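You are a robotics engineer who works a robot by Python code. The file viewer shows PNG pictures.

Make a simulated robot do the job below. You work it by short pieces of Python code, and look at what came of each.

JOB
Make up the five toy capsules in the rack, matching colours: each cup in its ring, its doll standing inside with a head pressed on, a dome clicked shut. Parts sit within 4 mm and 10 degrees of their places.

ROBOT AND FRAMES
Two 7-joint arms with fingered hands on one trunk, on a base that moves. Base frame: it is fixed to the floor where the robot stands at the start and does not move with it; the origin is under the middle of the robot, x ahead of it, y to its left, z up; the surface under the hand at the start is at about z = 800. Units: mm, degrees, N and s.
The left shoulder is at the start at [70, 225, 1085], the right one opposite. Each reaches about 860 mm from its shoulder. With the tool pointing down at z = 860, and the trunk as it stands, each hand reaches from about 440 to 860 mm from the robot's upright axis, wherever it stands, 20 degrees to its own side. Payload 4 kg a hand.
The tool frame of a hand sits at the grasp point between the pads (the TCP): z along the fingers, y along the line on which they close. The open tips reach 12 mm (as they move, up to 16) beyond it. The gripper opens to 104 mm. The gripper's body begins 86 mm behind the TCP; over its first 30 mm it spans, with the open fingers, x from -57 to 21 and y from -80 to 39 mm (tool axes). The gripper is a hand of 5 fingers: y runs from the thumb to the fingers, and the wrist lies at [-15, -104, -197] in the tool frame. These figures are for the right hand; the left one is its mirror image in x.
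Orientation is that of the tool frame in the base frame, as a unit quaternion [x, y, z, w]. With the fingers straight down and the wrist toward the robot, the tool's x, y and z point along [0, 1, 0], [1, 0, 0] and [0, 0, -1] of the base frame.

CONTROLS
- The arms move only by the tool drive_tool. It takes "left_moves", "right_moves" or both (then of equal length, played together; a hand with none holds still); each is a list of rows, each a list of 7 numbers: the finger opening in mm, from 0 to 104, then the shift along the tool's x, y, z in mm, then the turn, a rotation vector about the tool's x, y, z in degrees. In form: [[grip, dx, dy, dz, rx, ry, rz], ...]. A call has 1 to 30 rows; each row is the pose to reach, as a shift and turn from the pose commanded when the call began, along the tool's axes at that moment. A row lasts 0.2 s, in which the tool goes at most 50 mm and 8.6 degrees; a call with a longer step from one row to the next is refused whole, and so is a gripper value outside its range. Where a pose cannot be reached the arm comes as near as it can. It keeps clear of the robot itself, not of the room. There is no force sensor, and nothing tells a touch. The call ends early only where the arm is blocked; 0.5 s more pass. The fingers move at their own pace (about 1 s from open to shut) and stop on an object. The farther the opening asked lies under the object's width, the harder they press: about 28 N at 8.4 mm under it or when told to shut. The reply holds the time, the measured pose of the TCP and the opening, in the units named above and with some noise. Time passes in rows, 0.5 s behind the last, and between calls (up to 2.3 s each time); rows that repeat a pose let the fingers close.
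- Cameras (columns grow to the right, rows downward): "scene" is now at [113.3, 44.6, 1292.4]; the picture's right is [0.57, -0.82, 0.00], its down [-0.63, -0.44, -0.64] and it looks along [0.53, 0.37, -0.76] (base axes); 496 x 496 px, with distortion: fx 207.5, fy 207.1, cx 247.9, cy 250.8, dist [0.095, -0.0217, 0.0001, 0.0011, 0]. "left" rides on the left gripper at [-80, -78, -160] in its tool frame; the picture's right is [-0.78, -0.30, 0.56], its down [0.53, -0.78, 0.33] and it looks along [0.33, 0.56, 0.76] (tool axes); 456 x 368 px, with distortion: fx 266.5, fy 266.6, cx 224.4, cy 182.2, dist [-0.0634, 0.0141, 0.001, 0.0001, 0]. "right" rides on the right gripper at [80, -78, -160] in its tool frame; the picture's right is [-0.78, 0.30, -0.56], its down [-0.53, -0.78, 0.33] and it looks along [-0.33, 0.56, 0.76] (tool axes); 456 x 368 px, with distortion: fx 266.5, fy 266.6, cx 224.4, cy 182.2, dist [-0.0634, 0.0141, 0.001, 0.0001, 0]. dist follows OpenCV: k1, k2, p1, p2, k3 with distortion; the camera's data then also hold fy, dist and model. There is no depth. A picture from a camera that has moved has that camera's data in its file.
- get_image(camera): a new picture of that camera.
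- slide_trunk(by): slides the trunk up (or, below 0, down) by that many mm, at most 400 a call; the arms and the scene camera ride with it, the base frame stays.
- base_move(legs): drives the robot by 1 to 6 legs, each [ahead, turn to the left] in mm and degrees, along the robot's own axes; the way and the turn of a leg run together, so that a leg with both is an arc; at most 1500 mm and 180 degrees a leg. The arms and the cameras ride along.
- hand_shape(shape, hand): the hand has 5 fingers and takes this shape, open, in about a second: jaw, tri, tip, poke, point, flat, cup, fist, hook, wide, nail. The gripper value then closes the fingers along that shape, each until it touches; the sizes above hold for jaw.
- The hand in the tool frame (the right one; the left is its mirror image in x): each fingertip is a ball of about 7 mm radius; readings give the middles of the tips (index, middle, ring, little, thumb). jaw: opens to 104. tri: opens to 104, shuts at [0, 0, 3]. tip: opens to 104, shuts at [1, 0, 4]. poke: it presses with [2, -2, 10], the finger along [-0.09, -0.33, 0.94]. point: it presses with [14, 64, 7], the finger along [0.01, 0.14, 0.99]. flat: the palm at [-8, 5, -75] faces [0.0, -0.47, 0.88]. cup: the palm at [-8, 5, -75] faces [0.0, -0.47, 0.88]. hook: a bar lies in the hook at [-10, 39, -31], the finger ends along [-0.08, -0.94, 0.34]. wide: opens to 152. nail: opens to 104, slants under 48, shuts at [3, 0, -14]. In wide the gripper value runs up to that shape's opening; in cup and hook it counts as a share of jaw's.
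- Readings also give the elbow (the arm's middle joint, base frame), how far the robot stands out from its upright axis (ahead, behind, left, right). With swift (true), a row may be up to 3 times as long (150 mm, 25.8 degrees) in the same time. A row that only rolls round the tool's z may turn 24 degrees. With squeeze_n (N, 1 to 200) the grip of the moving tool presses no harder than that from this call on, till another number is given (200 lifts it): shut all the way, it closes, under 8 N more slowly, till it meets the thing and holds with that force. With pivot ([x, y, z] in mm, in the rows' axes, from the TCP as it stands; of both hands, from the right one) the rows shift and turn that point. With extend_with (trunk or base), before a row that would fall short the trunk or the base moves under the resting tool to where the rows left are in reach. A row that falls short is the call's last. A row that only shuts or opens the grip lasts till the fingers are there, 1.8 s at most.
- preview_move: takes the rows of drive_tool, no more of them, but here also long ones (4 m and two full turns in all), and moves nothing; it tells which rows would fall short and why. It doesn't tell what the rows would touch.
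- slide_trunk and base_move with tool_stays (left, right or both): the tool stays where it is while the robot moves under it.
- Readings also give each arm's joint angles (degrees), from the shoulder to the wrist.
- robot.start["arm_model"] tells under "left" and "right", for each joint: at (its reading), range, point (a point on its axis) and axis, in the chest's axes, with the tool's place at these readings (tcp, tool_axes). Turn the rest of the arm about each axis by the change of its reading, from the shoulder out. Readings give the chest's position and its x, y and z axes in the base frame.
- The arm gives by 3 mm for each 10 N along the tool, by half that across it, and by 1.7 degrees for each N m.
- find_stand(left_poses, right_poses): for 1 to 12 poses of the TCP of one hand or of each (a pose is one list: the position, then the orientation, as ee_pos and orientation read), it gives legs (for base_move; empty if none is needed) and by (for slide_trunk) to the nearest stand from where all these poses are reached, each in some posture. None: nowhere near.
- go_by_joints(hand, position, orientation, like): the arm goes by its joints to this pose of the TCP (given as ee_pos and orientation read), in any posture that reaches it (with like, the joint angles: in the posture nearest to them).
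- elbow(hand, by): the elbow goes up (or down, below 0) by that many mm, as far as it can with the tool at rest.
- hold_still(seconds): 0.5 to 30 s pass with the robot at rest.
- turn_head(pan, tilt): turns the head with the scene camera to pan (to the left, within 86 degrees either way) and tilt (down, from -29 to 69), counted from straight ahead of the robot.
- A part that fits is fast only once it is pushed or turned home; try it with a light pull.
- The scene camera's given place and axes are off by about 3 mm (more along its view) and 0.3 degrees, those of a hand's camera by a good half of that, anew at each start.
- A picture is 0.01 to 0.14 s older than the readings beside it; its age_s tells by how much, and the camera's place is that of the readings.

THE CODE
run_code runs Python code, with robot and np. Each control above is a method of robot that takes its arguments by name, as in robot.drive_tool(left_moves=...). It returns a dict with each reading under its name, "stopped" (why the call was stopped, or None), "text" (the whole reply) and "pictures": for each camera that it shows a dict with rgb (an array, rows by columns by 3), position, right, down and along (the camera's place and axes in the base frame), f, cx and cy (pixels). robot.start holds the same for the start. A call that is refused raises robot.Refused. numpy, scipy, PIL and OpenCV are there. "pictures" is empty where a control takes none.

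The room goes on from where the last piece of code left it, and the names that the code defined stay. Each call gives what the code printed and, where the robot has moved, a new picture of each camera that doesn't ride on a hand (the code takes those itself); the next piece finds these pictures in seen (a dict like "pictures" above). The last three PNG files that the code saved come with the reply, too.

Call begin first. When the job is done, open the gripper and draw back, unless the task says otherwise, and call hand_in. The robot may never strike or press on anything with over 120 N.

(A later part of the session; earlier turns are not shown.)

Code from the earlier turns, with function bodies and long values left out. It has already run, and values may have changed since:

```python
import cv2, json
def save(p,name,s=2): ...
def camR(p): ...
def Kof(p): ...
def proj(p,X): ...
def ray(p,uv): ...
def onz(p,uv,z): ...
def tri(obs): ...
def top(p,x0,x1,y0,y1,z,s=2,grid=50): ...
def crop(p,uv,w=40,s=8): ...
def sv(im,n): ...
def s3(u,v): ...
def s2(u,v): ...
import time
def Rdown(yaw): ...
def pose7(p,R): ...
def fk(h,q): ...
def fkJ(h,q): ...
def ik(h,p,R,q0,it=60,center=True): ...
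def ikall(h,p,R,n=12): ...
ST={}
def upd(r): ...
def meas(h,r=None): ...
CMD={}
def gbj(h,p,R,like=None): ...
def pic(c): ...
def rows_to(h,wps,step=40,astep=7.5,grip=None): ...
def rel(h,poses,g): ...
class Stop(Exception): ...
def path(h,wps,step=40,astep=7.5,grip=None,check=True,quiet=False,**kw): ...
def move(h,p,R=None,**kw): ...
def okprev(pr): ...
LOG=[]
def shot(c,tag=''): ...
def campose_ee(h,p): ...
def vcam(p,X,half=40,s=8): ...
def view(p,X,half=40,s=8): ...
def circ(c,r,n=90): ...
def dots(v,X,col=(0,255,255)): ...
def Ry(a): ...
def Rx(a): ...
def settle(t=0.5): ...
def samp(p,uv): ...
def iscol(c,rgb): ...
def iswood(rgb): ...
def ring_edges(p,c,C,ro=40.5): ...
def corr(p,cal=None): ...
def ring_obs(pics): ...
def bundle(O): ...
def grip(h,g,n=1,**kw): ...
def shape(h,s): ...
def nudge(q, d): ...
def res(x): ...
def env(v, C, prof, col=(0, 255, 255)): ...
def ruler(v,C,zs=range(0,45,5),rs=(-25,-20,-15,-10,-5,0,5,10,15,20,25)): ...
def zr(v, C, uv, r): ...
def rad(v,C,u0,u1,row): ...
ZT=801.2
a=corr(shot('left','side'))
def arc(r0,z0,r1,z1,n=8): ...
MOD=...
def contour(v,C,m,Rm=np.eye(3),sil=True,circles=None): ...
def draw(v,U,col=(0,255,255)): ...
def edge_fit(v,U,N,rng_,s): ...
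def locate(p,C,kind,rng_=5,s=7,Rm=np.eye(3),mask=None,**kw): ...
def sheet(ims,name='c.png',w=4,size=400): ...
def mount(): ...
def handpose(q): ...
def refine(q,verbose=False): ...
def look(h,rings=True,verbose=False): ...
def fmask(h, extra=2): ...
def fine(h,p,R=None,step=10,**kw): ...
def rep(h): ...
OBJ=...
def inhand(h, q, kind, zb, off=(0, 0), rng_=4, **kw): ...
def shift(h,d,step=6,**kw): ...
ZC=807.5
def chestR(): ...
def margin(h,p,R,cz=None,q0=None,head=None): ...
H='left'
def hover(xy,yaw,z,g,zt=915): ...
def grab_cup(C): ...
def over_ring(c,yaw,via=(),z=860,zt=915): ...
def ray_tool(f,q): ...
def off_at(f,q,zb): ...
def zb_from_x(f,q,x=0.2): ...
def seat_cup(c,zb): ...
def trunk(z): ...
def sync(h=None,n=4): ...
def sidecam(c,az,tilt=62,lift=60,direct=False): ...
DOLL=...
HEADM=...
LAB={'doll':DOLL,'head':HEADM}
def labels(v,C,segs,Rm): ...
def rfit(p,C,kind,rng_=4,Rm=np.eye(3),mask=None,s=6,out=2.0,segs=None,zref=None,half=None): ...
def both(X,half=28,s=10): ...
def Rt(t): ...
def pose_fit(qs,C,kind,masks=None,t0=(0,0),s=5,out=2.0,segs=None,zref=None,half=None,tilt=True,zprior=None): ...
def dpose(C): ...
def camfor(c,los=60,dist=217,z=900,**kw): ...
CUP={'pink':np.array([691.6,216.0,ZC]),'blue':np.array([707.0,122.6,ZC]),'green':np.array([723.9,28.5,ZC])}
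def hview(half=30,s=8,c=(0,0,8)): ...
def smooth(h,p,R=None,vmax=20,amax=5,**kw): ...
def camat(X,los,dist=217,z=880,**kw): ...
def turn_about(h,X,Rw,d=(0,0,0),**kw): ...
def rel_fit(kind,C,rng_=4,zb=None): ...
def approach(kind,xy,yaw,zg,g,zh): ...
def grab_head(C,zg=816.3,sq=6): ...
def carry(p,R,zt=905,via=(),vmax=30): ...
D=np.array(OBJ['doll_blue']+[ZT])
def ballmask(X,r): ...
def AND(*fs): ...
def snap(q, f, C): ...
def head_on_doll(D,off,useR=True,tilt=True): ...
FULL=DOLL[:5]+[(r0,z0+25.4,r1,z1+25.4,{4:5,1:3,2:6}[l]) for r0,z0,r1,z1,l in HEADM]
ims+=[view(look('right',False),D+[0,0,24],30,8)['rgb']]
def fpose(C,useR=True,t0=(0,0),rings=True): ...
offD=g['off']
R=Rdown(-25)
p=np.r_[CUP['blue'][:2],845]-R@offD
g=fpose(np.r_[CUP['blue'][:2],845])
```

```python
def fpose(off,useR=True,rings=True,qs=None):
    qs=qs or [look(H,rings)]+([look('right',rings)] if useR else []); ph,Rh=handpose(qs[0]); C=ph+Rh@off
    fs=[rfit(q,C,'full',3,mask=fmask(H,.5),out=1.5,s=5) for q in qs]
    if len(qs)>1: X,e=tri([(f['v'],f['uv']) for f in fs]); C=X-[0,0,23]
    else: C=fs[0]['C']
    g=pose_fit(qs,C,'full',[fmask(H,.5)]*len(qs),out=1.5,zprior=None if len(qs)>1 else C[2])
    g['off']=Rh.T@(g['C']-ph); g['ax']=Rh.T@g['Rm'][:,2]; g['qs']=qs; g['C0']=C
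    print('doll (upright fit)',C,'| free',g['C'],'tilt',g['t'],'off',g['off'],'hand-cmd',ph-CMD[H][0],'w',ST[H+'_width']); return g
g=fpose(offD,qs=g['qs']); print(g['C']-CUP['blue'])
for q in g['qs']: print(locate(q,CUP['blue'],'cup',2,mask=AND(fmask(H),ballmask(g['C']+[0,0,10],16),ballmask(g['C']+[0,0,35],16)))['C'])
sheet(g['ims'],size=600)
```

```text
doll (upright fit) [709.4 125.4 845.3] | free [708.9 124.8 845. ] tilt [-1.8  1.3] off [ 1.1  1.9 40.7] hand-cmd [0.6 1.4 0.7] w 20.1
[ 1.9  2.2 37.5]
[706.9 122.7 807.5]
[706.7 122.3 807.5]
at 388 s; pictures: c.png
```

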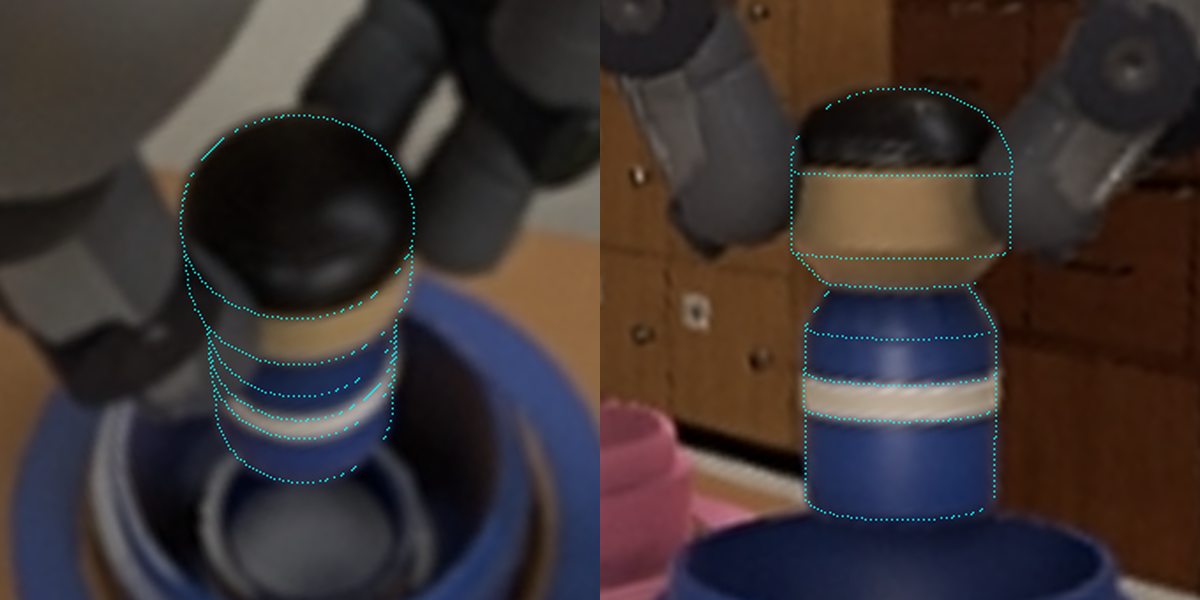

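```python
offD=(g['off']+handpose(g['qs'][0])[1].T@(g['C0']-handpose(g['qs'][0])[0]))/2; print(offD)
def held_pos(off):
    q=look(H); ph,Rh=handpose(q); return ph+Rh@off,q
def servo(target,off,z,step=4,n=3,tol=0.5):
    for i in range(n):
        X,q=held_pos(off); e=np.r_[target[:2],z]-X
        if i and np.linalg.norm(e[:2])<tol and abs(e[2])<1: break
        shift(H,e*([1,1,1] if i==0 else [.7,.7,.7]),step=step); settle()
    else: X,q=held_pos(off)
    print('held at',X,'vs',X[:2]-target[:2],q['nring']); return X,q
servo(CUP['blue'],offD,842)
g=fpose(offD)
X,q=servo(CUP['blue'],offD,824)
sheet(g['ims']+[view(q,X+[0,0,15],35,8)['rgb'],view(look('right'),X+[0,0,25],35,8)['rgb']])
```

```text
[ 1.5  2.1 40.5]
held at [706.4 122.4 842.1] vs [-0.6 -0.2] 253
doll (upright fit) [706.7 122.7 842. ] | free [706.2 122.3 841.8] tilt [-1.4  1.3] off [ 1.3  1.9 40.7] hand-cmd [-0.1  0.7  1. ] w 20.1
held at [706.7 122.4 824.5] vs [-0.3 -0.2] 275
at 394 s; pictures: scene, c.png
```

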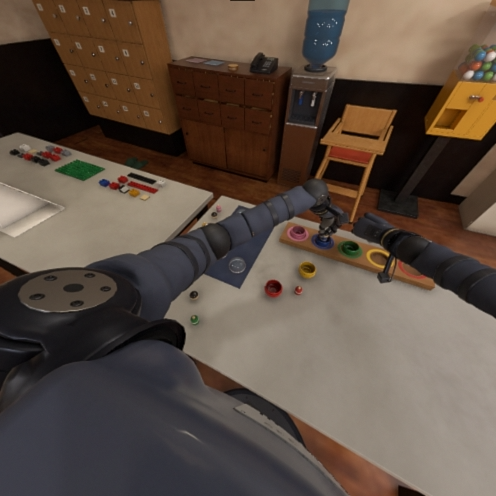

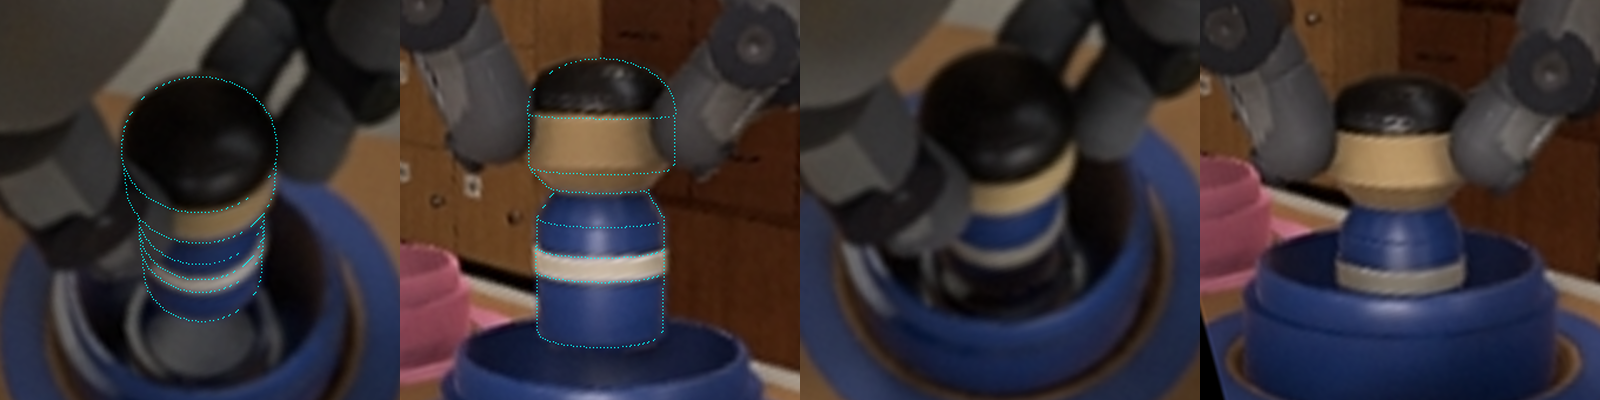

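```python
ims=[]; z0=X[2]; c0=CMD[H][0].copy()+[0.2,0.1,0]
for z in (818,814,811.5,809.5):
    fine(H,c0+[0,0,z-z0],step=2); settle(); X,q=held_pos(offD); qr=look('right')
    gh=pose_fit([q,qr],X+[0,0,25.4],'head',[fmask(H,.5)]*2,out=1.2,tilt=False)
    print(z,'held',X,'head-based',gh['C']-[0,0,25.4],'w',ST['left_width']); ims.append(view(qr,CUP['blue']+[0,0,35],35,8)['rgb'])
    if X[2]-z>2.5: break
sheet(ims)
```

```text
818 held [707.3 124.1 817.8] head-based [707.4 124.6 818.7] w 19.2
814 held [706.7 123.3 813.5] head-based [707.3 123.7 814.1] w 19.2
811.5 held [706.6 122.6 812. ] head-based [706.9 123.5 812.8] w 20.7
809.5 held [707.2 122.5 811.5] head-based [707.8 123.3 812.7] w 21.3
at 399 s; pictures: scene, c.png
```

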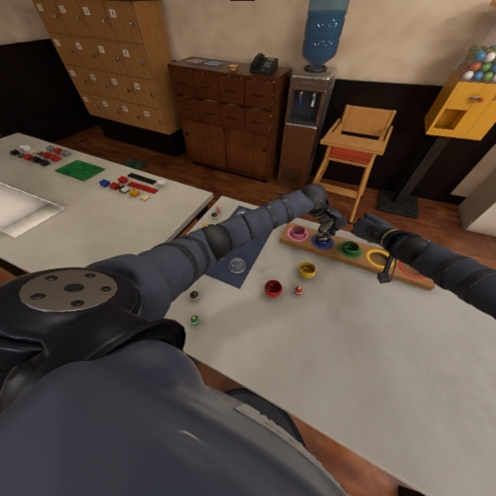

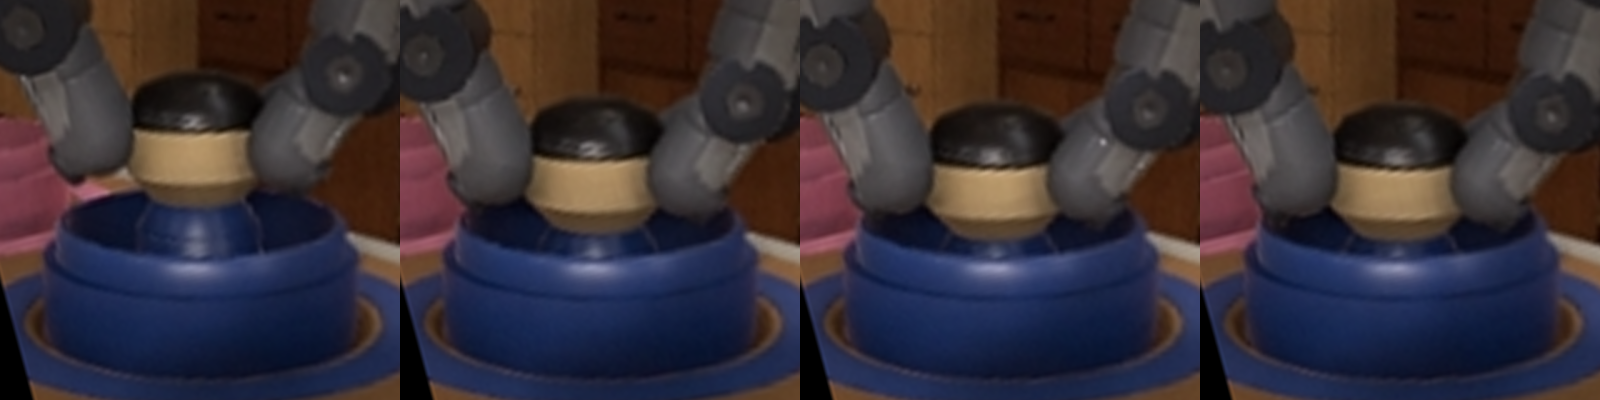

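```python
fine(H,c0+[0,0,812.5-z0],step=2); grip(H,29); settle(); rep(H)
shift(H,[0,0,10],step=3); shift(H,[0,0,30],step=15); settle()
def check_doll(c,useR=True):
    qs=[look(H)]+([look('right')] if useR else []); C=CUP[c]+[0,0,4+25.4]
    fs=[rfit(q,C,'head',3,mask=fmask(H,.5),out=1.2) for q in qs]
    X=tri([(f['v'],f['uv']) for f in fs])[0]-[0,0,12] if useR else fs[0]['C']
    cs=[locate(q,CUP[c],'cup',2,mask=AND(fmask(H),ballmask(X+[0,0,10],15))) for q in qs]
    print('head base',X,'rel cup',X-CUP[c],'cup',[f['C'] for f in cs]); return X,[view(q,CUP[c]+[0,0,30],38,7)['rgb'] for q in qs]+[f['im'] for f in fs]
X,ims=check_doll('blue'); sheet(ims)
```

```text
left at [705.4 121.8 853.1] err [ 0.9 -0.3  0.6] w 30.1 tips [[-8.1, 20.8, 4.3], [8.6, 21.5, 3.7], [1.0, -22.7, 2.6]]
head base [707.4 123.3 838. ] rel cup [ 0.4  0.7 30.5] cup [array([707.2, 122.7, 807.5]), array([707.2, 122.6, 807.5])]
at 405 s; pictures: scene, c.png
```

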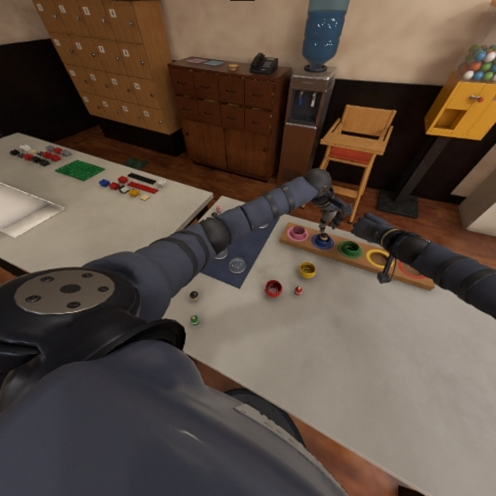

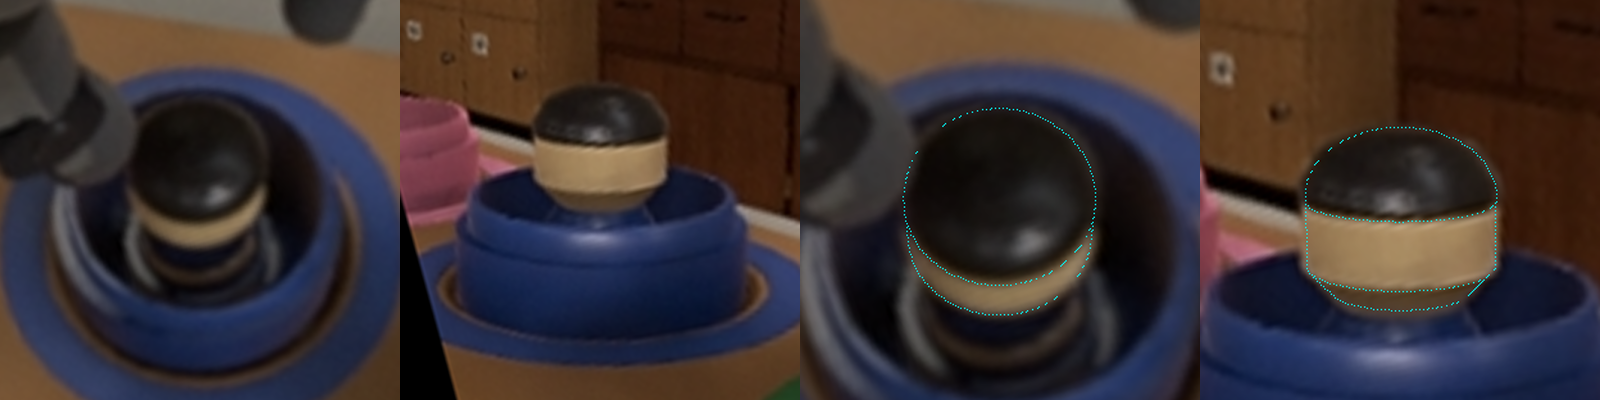

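```python
grip(H,6,squeeze_n=10); settle(); rep(H)
tips=np.array(ST['left_fingertips'])[[0,1,4]]
R=CMD[H][1]; b=np.r_[CUP['blue'][:2],0]-R[:,1]*1.5-[0,0.7,0]
ims=[]
for z in (872,867,864,861.5):
    fine(H,b+[0,0,z],step=3); settle(); q=look(H); qr=look('right'); ph=handpose(q)[0]
    f=rfit(qr,X,'head',2,mask=fmask(H,.5),out=1.0); d=ray(f['v'],f['uv'])[0]; o=qr['position']; t=((X-o)[:2]@d[:2])/(d[:2]@d[:2])
    print(z,ph-CMD[H][0],'head z',(o+t*d)[2]-12); ims.append(view(qr,CUP['blue']+[0,0,40],35,8)['rgb'])
    if ph[2]-z>5: break
shift(H,[0,0,10],step=3); shift(H,[0,0,25],step=15); grip(H,40); settle()
X,ims2=check_doll('blue'); sheet(ims+ims2)
```

```text
left at [704.6 122.8 893.6] err [0.1 0.7 1.1] w 5.6 tips [[-7.7, 10.2, 4.7], [8.1, 10.0, 4.1], [0.3, -10.1, 2.9]]
872 [ 1.2  0.4 -0.1] head z 838.2483222055399
867 [1.5 0.6 1.6] head z 838.25809920124
864 [0.7 0.2 3.3] head z 838.0853663977058
861.5 [0.6 0.5 5.3] head z 837.9946731607594
head base [707.3 122.6 838. ] rel cup [ 0.3  0.  30.5] cup [array([706.7, 122.8, 807.5]), array([706.5, 122.6, 807.5])]
at 416 s; pictures: scene, c.png
```

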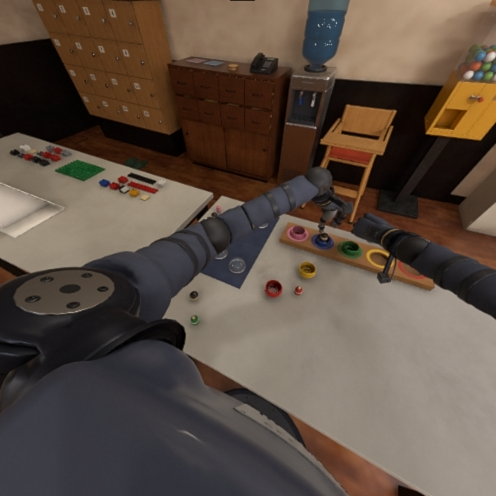

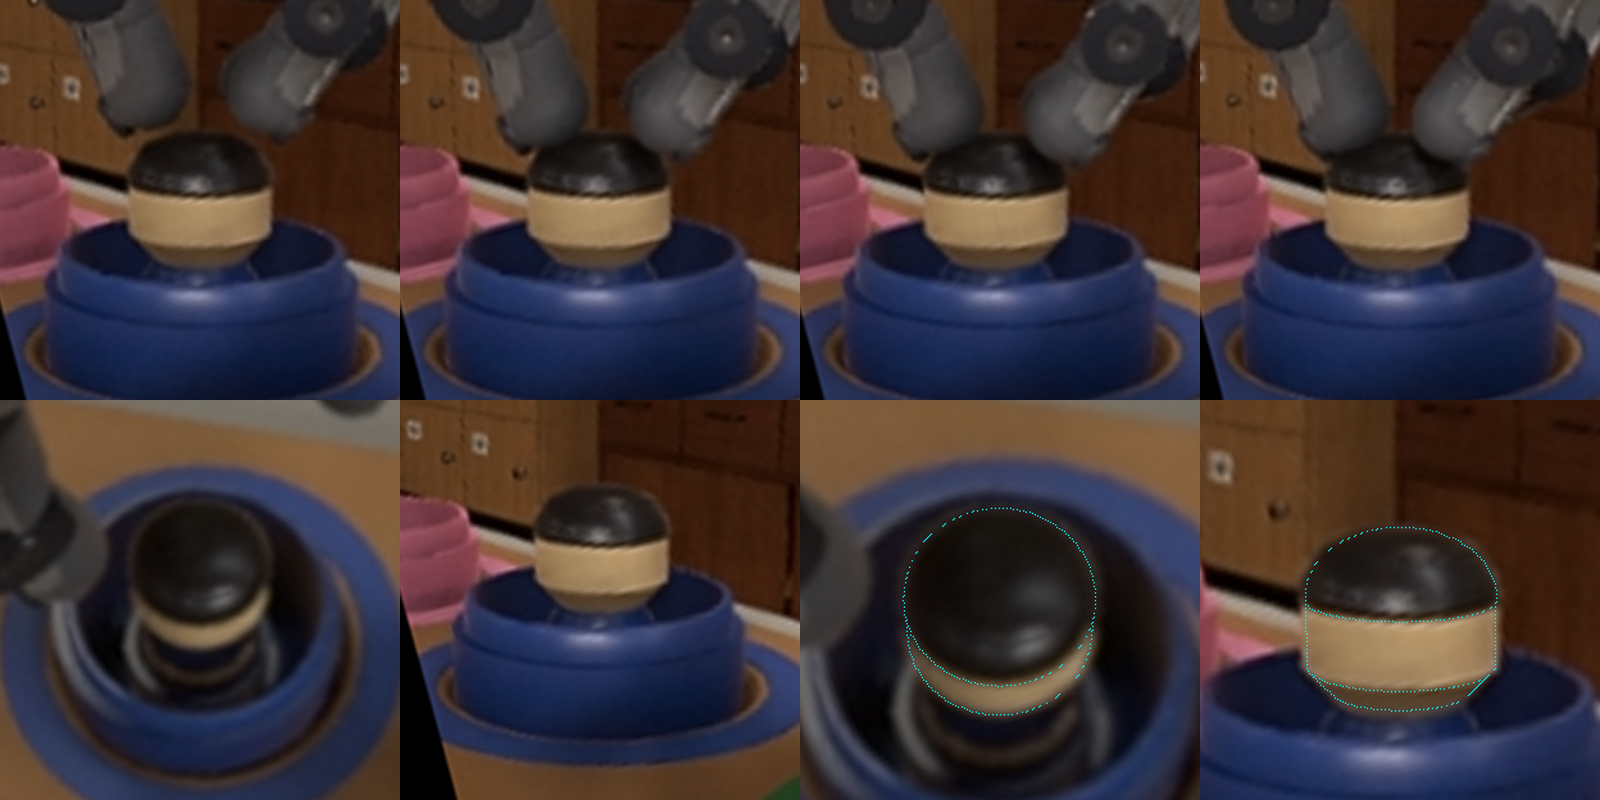

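```python
_labels0=labels
DP=dict(ro=28.4,ri=26.6,h=4.0)
def dome_draw(v,C,Rm):
    dp=[(28,0),(28,4)]+arc(28,11,0,37)
    M=_labels0(v,C,[(a_[0],a_[1],b_[0],b_[1],1) for a_,b_ in zip(dp[:-1],dp[1:])],Rm)
    n=48; rings=[proj(v,C+circ([0,0,z],r,n)@Rm.T) for r in (DP['ri'],DP['ro']) for z in (0,DP['h'])]
    e=circ([0,0,0],1,n)@Rm.T; near=e@(v['position']-C)*[1]
    d=v['position']-C; d=d-Rm[:,2]*(d@Rm[:,2]); near=e@d
    for i in np.argsort(near):
        uv=np.vstack([r[[i,(i+1)%n]] for r in rings])
        cv2.fillConvexPoly(M,cv2.convexHull(np.round(((uv+.5)*2-.5)*16).astype(np.int32)),2,shift=4)
    return M
def labels(v,C,segs,Rm):
    return segs(v,C,Rm) if callable(segs) else _labels0(v,C,segs,Rm)
LAB['dome']=dome_draw; MOD['dome']['zref']=2; MOD['dome']['half']=42
ZM=802.2
DOMES={1:[447,322],2:[458,413],3:[573,429],4:[670,462],5:[683,378]}
def approach_dome(xy,yaw):
    hover(xy,yaw,870,72); sync()
    f=rel_fit('dome',list(xy)+[ZM],8); C=f['C']; print('dome',C,'score %.2f'%f['score'])
    fine(H,[C[0],C[1],853]); settle(); f2=rel_fit('dome',C,3); print('dome',f2['C'],'off',f2['off'])
    return (f['C']+f2['C'])/2,[f['im'],f2['im']]
move(H,[600,220,915],Rdown(-20),quiet=True)
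t0=time.time(); C,ims=approach_dome(DOMES[1],-20); print(time.time()-t0)
f=rfit(a,[573,429,ZM],'dome',3); ims.append(f['im'])
sheet(ims,size=540)
```

```text
hover [446.8 324.1 870.3] w 70.1 q [  8  78 -26 123  55 -47  24] chest 1192.2
sync left [0.2 1.1 0.2] [-0.04, -0.28, -0.19] sd [0.8 0.8 0.7]
dome [442.5 323.7 802.2] score 0.73
dome [442.7 323.4 802.2] off [ 0.6 -0.6 51.5]
22.327765703201294
at 424 s; pictures: scene, c.png
```

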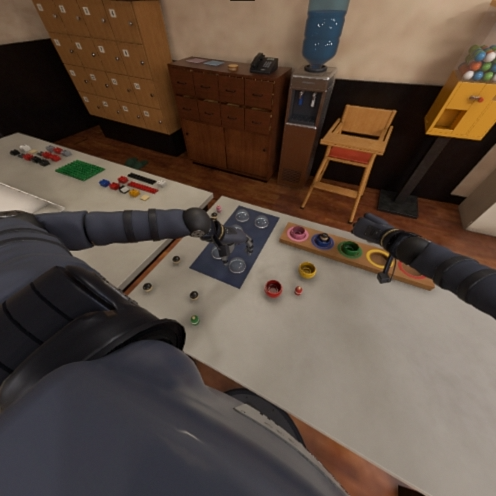

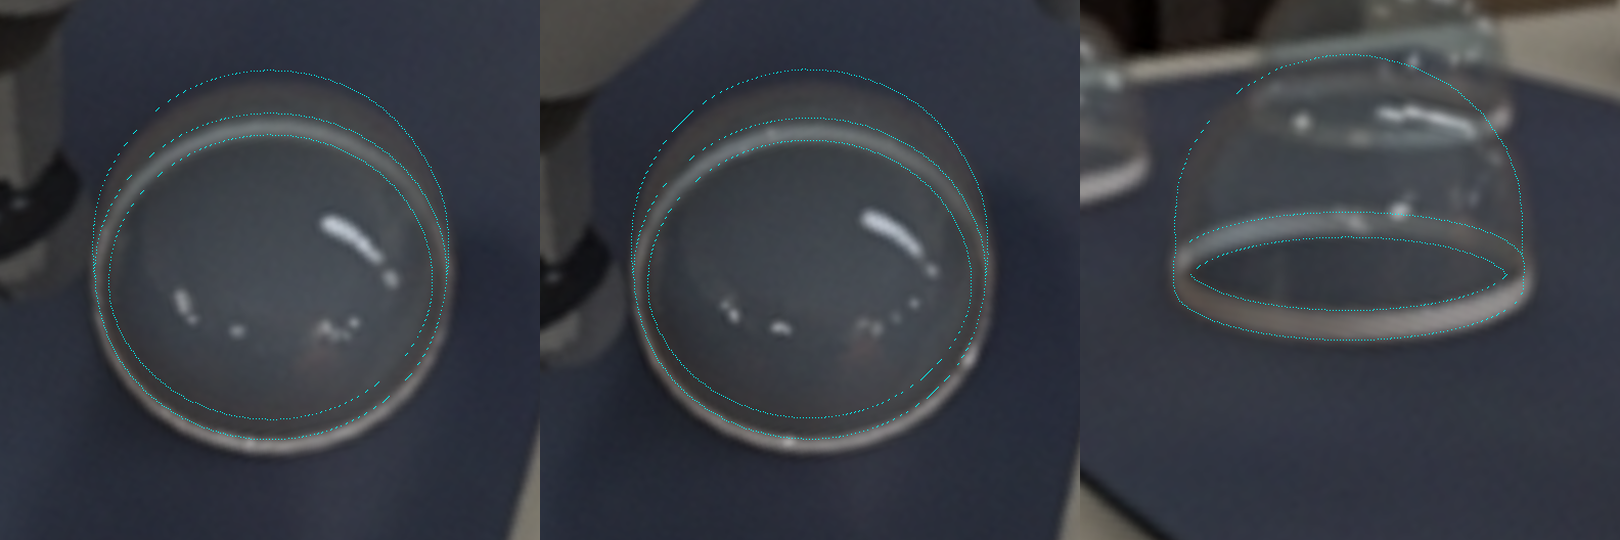

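```python
qd=corr(LOG[-1])
best=[]
for ro in (28.4,28.8,29.2,29.6):
    for h_ in (3,4):
        DP.update(ro=ro,ri=ro-0.6,h=h_); f=rfit(qd,C-[1,0.5,0],'dome',1.5,s=4); f2=rfit(a,[575,428,ZM],'dome',1.5,s=4); best.append((f['score']+f2['score'],ro,h_)); print(ro,h_,'%.3f %.3f'%(f['score'],f2['score']),f['C'])
_,ro,h_=min(best); DP.update(ro=ro,ri=ro-0.6,h=h_)
f=rfit(qd,C,'dome',2); f2=rfit(a,[575,428,ZM],'dome',2); C=f['C']; print(DP,C)
sheet([f['im'],f2['im']],size=600)
```

```text
28.4 3 0.706 0.664 [441.3 323.2 802.2]
28.4 4 0.697 0.665 [441.2 323.2 802.2]
28.8 3 0.654 0.652 [441.6 323.2 802.2]
28.8 4 0.655 0.652 [441.5 323.1 802.2]
29.2 3 0.647 0.645 [441.8 323.3 802.2]
29.2 4 0.658 0.643 [441.6 323.2 802.2]
29.6 3 0.687 0.642 [442.2 323.2 802.2]
29.6 4 0.699 0.641 [442.  323.1 802.2]
{'ro': 29.2, 'ri': 28.599999999999998, 'h': 3} [441.9 323.3 802.2]
at 424 s; pictures: c.png
```

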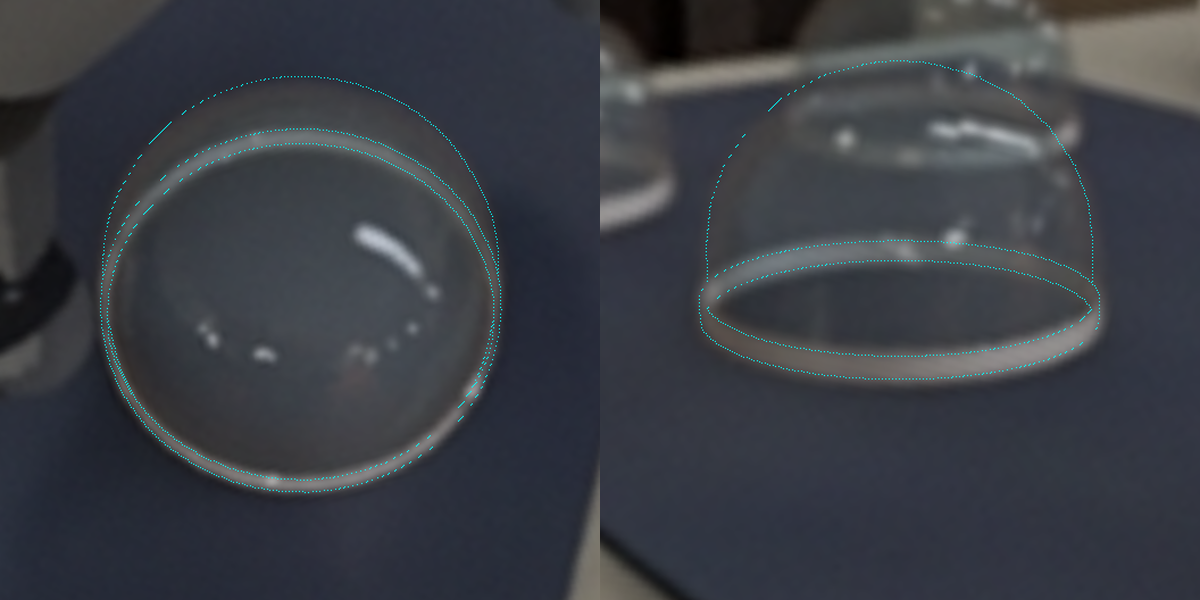

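```python
DP.update(ro=29.1,ri=28.6,h=3.4)
def grab_dome(C,zg=815.0,sq=6):
    R=CMD[H][1]; p=np.r_[C[:2],0]-R[:,1]*0.3
    fine(H,p+[0,0,828],step=8); fine(H,p+[0,0,zg],step=4); settle(); ims=[hview(42,6)]
    f0=rel_fit('dome',C,3); print('before',f0['off'])
    grip(H,42,squeeze_n=sq); settle(); rep(H); ims.append(hview(42,6))
    fine(H,p+[0,0,zg+5],step=3); settle(3); rep(H); ims.append(hview(42,6))
    return ims,f0['off']
ims,offM=grab_dome(C)
sheet(ims,size=500)
```

```text
before [-0.4 -0.5 13.4]
left at [442.1 322.4 815. ] err [ 0.5 -1.   0. ] w 50.4 tips [[-8.9, 33.6, 4.2], [8.0, 32.9, 3.0], [0.4, -32.7, 3.2]]
left at [439.7 322.5 821. ] err [-1.9 -0.9  1. ] w 50.5 tips [[-8.9, 33.6, 4.2], [8.0, 32.9, 3.0], [0.4, -32.7, 3.2]]
at 432 s; pictures: scene, c.png
```

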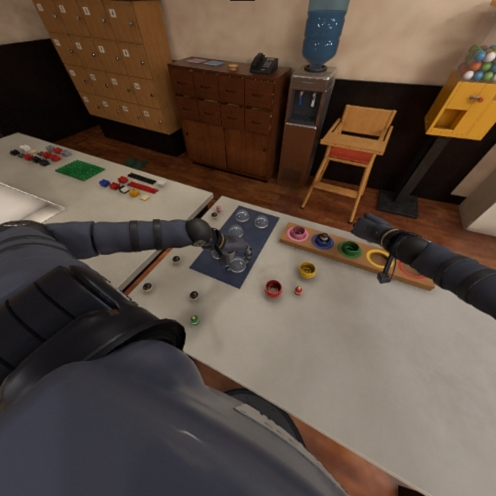

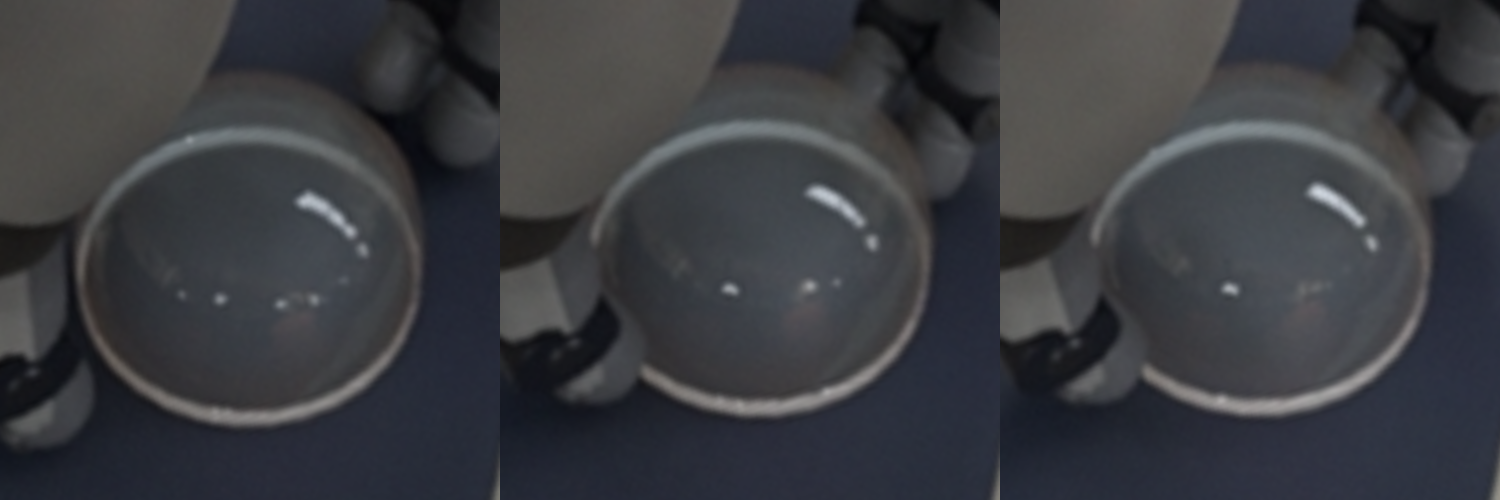

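```python
def dome_off(zb=13.0):
    q=look(H,False); ph,Rh=handpose(q); f=rfit(q,ph+Rh@np.array([0,1,zb]),'dome',3,mask=fmask(H,1),s=5); o=Rh.T@(f['C']-ph); print('dome off',o,'zb by x',zb_from_x(f,q)); return o,f['im']
offM,im0=dome_off()
R=Rdown(-25); p=np.r_[CUP['blue'][:2],868]-R@offM
carry(p,R,zt=900,vmax=25); rep(H)
ql=look(H); qr=look('right'); ph,Rh=handpose(ql); X=ph+Rh@offM; print(X)
sheet([im0,view(ql,X,45,6)['rgb'],view(qr,X,45,6)['rgb']],size=540)
```

```text
dome off [-0.3  1.8 13. ] zb by x 14.038260080385982
left at [706.4 124.6 880.1] err [ 0.9  1.  -0.9] w 51.3 tips [[-8.9, 33.6, 4.2], [8.1, 31.5, 3.8], [0.4, -32.7, 3.2]]
[707.9 123.1 867.1]
at 441 s; pictures: scene, c.png
```

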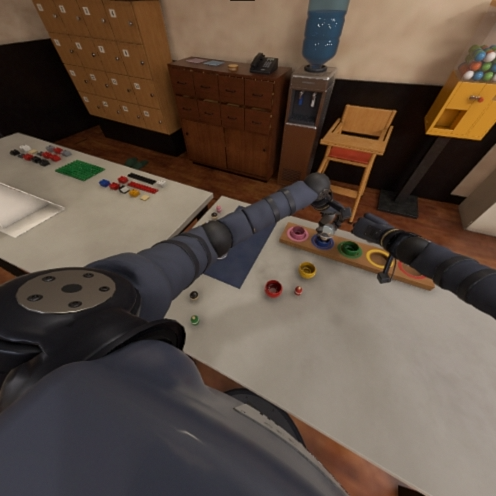

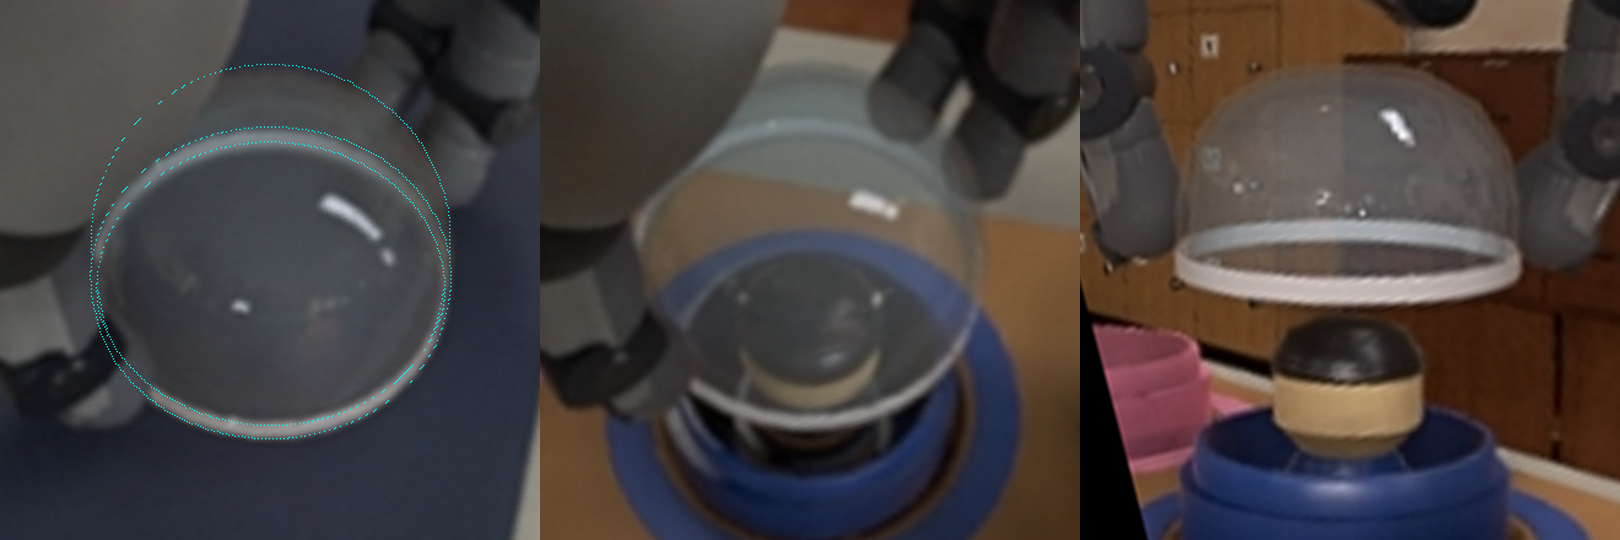

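```python
def band_draw(v,C,Rm):
    dp=[(28.5,0),(28.5,8)]+arc(28.5,9,0,35.5)
    M=_labels0(v,C,[(a_[0],a_[1],b_[0],b_[1],1) for a_,b_ in zip(dp[:-1],dp[1:])],Rm)
    n=48; rings=[proj(v,C+circ([0,0,z],r,n)@Rm.T) for r in (DP['ri'],DP['ro']) for z in (0,DP['h'])]
    e=circ([0,0,0],1,n)@Rm.T; e=(e+np.roll(e,-1,0))/2; d=v['position']-C; d=d-Rm[:,2]*(d@Rm[:,2]); near=e@d
    for i in np.argsort(near):
        uv=np.vstack([r[[i,(i+1)%n]] for r in rings])
        cv2.fillConvexPoly(M,cv2.convexHull(np.round(((uv+.5)*2-.5)*16).astype(np.int32)),3 if near[i]>0 else 2,shift=4)
    return M
LAB['dome']=band_draw
def bandmask(C,w=4.5):
    def f(v,U):
        uv=proj(v,circ(np.array(C)+[0,0,1.7],28.9,180)); s=v['f']/np.linalg.norm(np.array(C)-v['position'])
        return np.min(np.linalg.norm(U[:,None]-uv[None],axis=2),1)<w*s
    return f
QMAT=[p for p in LOG if p['cam']=='left'][-2]
def dome_pose(off,qmat,useR=True):
    ql=look(H); ph,Rh=handpose(ql); X=ph+Rh@off
    qv={k:v for k,v in ql.items() if k!='_f'}; qv['rgb']=qmat['rgb']; qr=look('right')
    fr=rfit(qr,X,'dome',2.5,mask=AND(bandmask(X,6),fmask(H,0)),s=4); fl=rfit(qv,X,'dome',1.5,mask=AND(bandmask(X,6),fmask(H,1)),s=4)
    X0=tri([(f['v'],f['uv']) for f in (fr,fl)])[0]-[0,0,2]
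    g=pose_fit([qv,qr],X0,'dome',[AND(bandmask(X0),fmask(H,1)),AND(bandmask(X0),fmask(H,0))],s=4,out=2)
    g['off']=Rh.T@(g['C']-ph); g['qs']=[ql,qr]
    print('dome by hand',X,'tri',X0,'fit',g['C'],'tilt',g['t'],'off',g['off'],'hand-cmd',ph-CMD[H][0],'w',ST[H+'_width']); return g
CUP['blue']=np.array([706.8,122.6,ZC])
fine(H,CMD[H][0]+[-1,-0.5,0]); settle()
t0=time.time(); g=dome_pose(offM,QMAT); print(time.time()-t0)
sheet(g['ims'],size=600)
```

```text
dome by hand [707.1 122.1 867. ] tri [707.3 122.1 866.9] fit [707.1 122.4 867.1] tilt [0.8 0.3] off [-0.   1.7 12.9] hand-cmd [ 1.1 -0.  -1. ] w 51.3
7.441932201385498
at 442 s; pictures: scene, c.png
```

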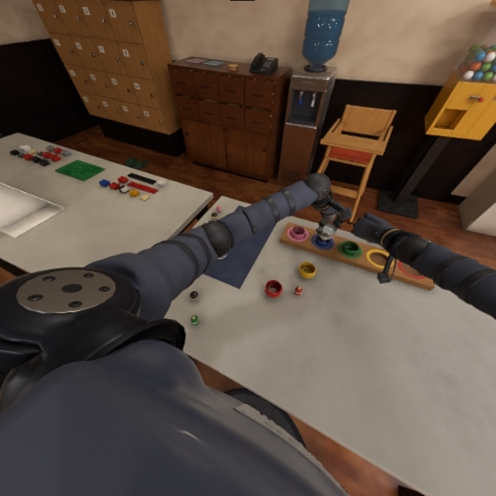

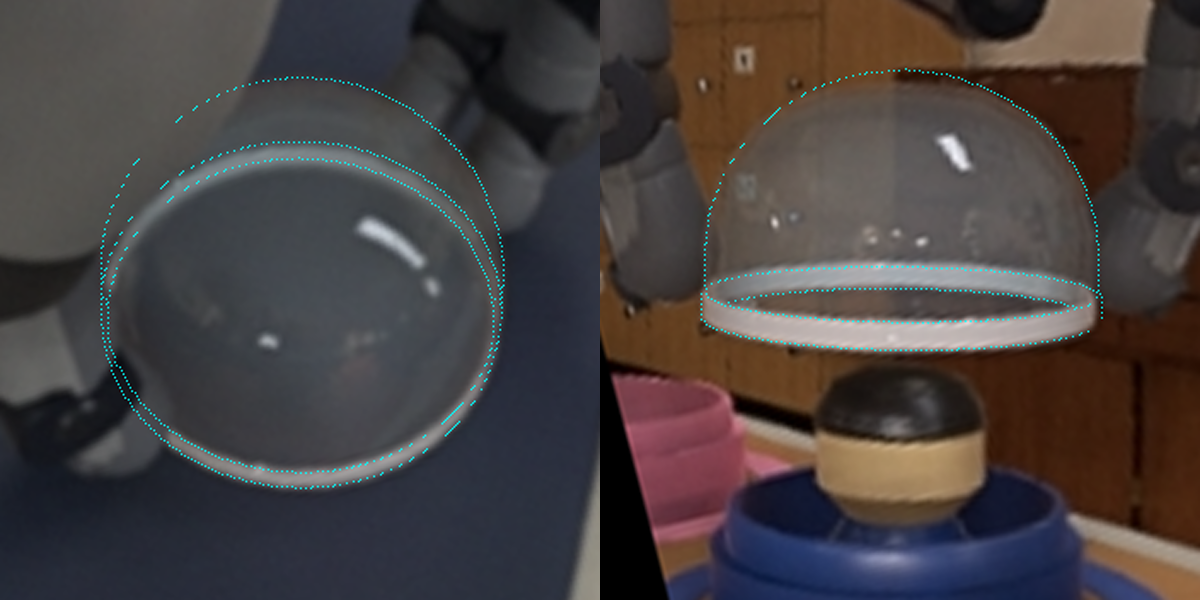

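```python
offM=(offM+g['off'])/2
X,q=servo(CUP['blue'],offM,842,step=5)
def dome_z(c,z,qr=None):
    qr=qr or look('right'); X=np.r_[CUP[c][:2],z]
    f=rfit(qr,X,'dome',3,mask=AND(bandmask(X,6),fmask(H,0)),s=4); d=ray(f['v'],f['uv'])[0]; o=qr['position']; t=((X-o)[:2]@d[:2])/(d[:2]@d[:2]); Y=o+t*d-[0,0,2]
    return Y,view(qr,CUP[c]+[0,0,35],38,7)['rgb']
ims=[]; z0=X[2]; c0=CMD[H][0].copy()
for z in (839,837,835,833):
    fine(H,c0+[0,0,z-z0],step=1.5); settle(); X,q=held_pos(offM); Y,im=dome_z('blue',X[2]); ims.append(im)
    print(z,'by hand',X,'seen',Y,'w',ST['left_width'])
    if X[2]-z>3: break
sheet(ims)
```

```text
held at [707.3 122.1 843. ] vs [ 0.5 -0.5] 214
839 by hand [706.1 121.3 838.3] seen [707.  122.5 837.8] w 51.3
837 by hand [705.7 122.5 836.4] seen [706.4 122.9 836.2] w 51.3
835 by hand [706.6 121.7 834.8] seen [707.7 122.1 834.4] w 51.3
833 by hand [706.1 121.1 833.1] seen [707.2 122.4 833.2] w 51.3
at 450 s; pictures: scene, c.png
```

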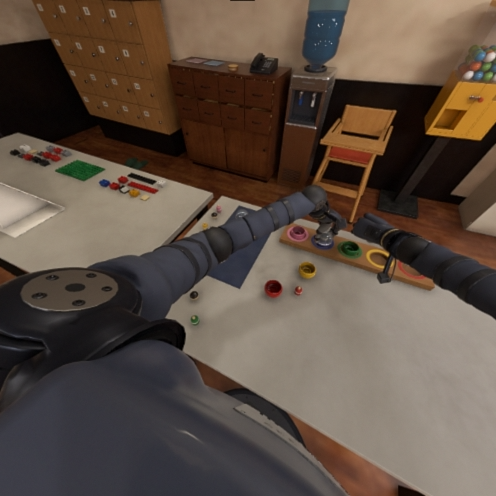

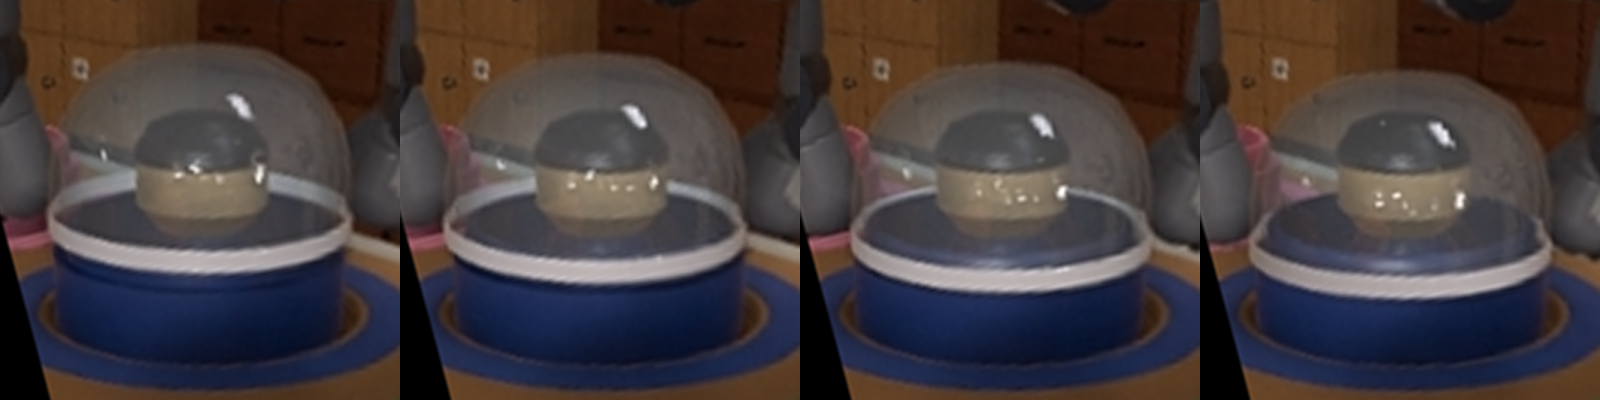

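```python
grip(H,42,squeeze_n=14); ims=[]
for z in (831,829,827,825):
    fine(H,c0+[0.3,0.5,z-z0],step=1.5); settle(); X,q=held_pos(offM); Y,im=dome_z('blue',832.5); ims.append(im)
    print(z,'by hand',X,'seen',Y,'w',ST['left_width'],'ee',meas(H)[0]-CMD[H][0])
    if X[2]-z>6.5: break
sheet(ims)
```

```text
831 by hand [706.9 121.4 833.2] seen [707.4 122.2 833.1] w 48.5 ee [ 1.6 -0.1  1.1]
829 by hand [706.7 121.1 833.1] seen [707.4 122.2 833. ] w 48.5 ee [ 1.5 -0.4  2.8]
827 by hand [707.1 121.2 832.5] seen [707.5 122.2 833.1] w 48.5 ee [0.9 0.9 3.9]
825 by hand [707.8 121.1 832. ] seen [707.5 122.2 833. ] w 48.9 ee [0.9 0.2 6.9]
at 456 s; pictures: scene, c.png
```

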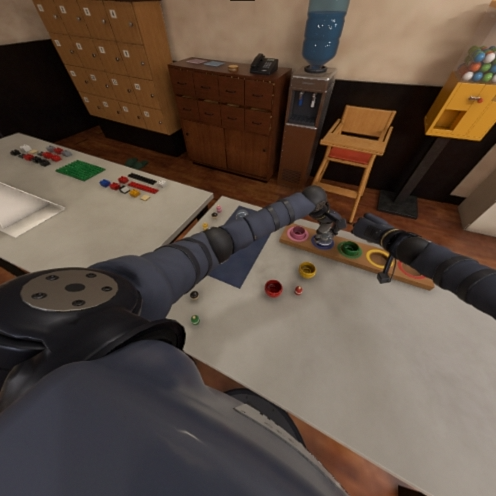

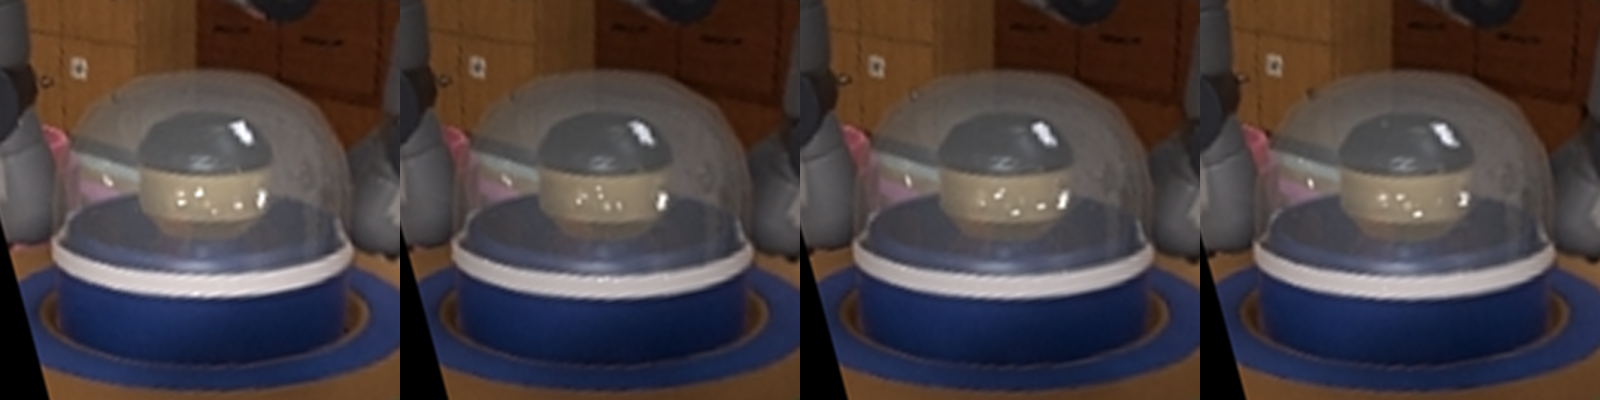

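```python
ims=[]
for z in (832,834.5,837.5):
    fine(H,c0+[0.3,0.5,z-z0],step=2); settle(); X,q=held_pos(offM); qr=look('right'); Y,im=dome_z('blue',X[2]+0.5,qr); ims.append(view(qr,CUP['blue']+[0,0,30],36,8)['rgb'])
    print(z,'by hand',X,'seen',Y,'w',ST['left_width'],'ee',meas(H)[0]-CMD[H][0])
sheet(ims,size=560)
```

```text
832 by hand [707.2 121.1 832.6] seen [707.3 122.3 833.3] w 49.2 ee [ 1.5 -1.5 -0.1]
834.5 by hand [707.  121.8 833.3] seen [706.8 122.6 833.8] w 49.2 ee [ 1.9 -1.2 -0.9]
837.5 by hand [706.7 121.2 836.1] seen [706.6 122.7 836.5] w 49.2 ee [ 1.5 -0.4 -2.1]
at 460 s; pictures: scene, c.png
```

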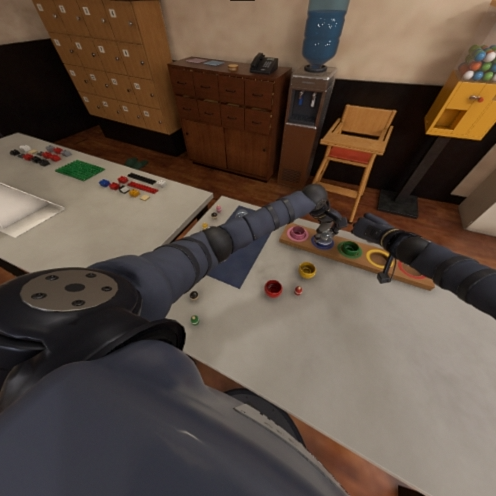

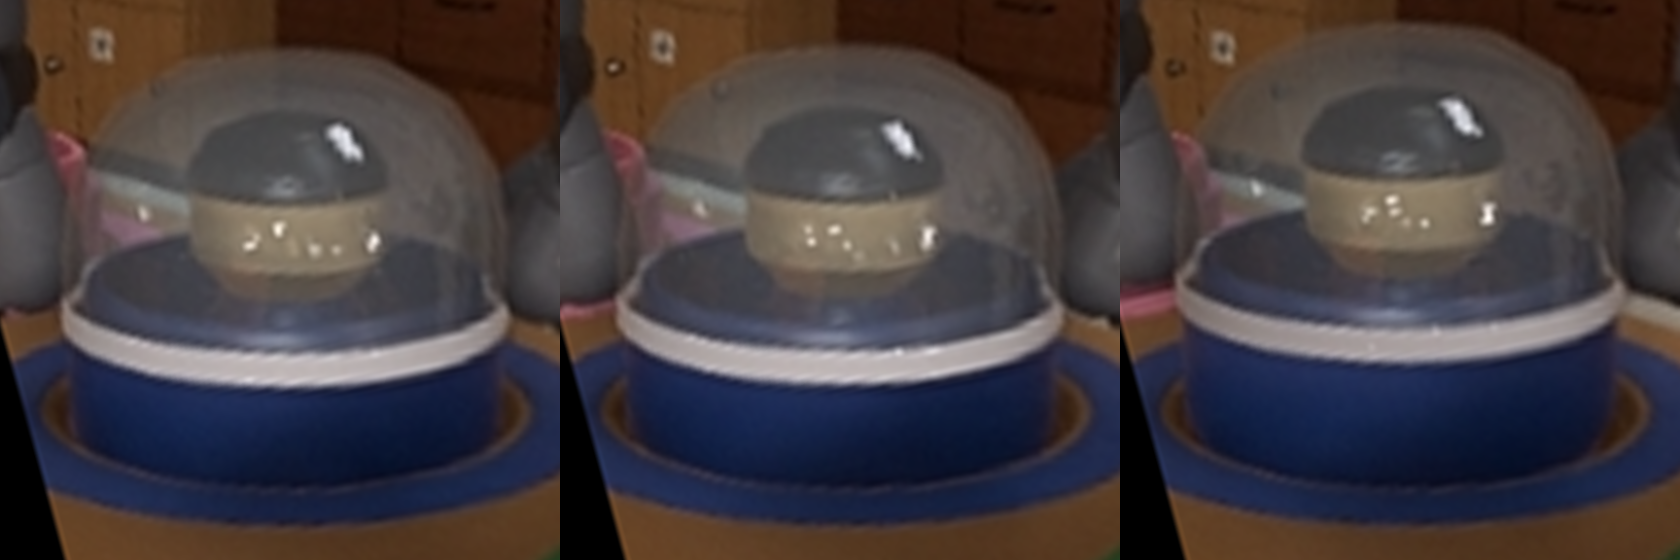

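```python
fine(H,c0+[0.0,0.7,832.8-z0],step=2); grip(H,70); settle()
shift(H,[0,0,15],step=5); shift(H,[0,0,45],step=20); settle()
Y,im=dome_z('blue',833); print('dome',Y)
for yaw in (45,55,65): print(yaw,margin(H,[640,572,818],Rdown(yaw))[:2],margin(H,[640,572,900],Rdown(yaw))[0])
move(H,[590,330,920],Rdown(10),quiet=True,grip=34)
C,ims=approach('doll',OBJ['doll_pink'],52,818.5,34,853)
sheet([im]+ims+[LOG[-1]['rgb']])
```

```text
dome [706.8 122.6 833.5]
45 (np.float64(52.118253976001654), array([ 44.6,  45.6, -31.2,  54.1,  28. , -60.6,  44.7])) 44.12485665440968
55 (np.float64(49.29424621647182), array([ 46.3,  43.2, -31.5,  52.4,  21.8, -65.7,  55.1])) 39.10142897973384
65 (np.float64(44.4021630407284), array([ 48.8,  40.2, -31.6,  48.9,  16.5, -70.6,  64. ])) 34.13490958193415
hover [637.9 571.6 864.9] w 33.6 q [ 48  46 -30  58  24 -71  50] chest 1190.4
sync left [ 0.3 -0.3 -0.1] [0.06, 0.21, 0.11] sd [0.7 0.7 0.6]
doll [640.9 574.7 801.2] score 0.35
doll [640.6 574.5 801.2] off [-0.6 -0.2 50.9]
at 474 s; pictures: scene, c.png
```

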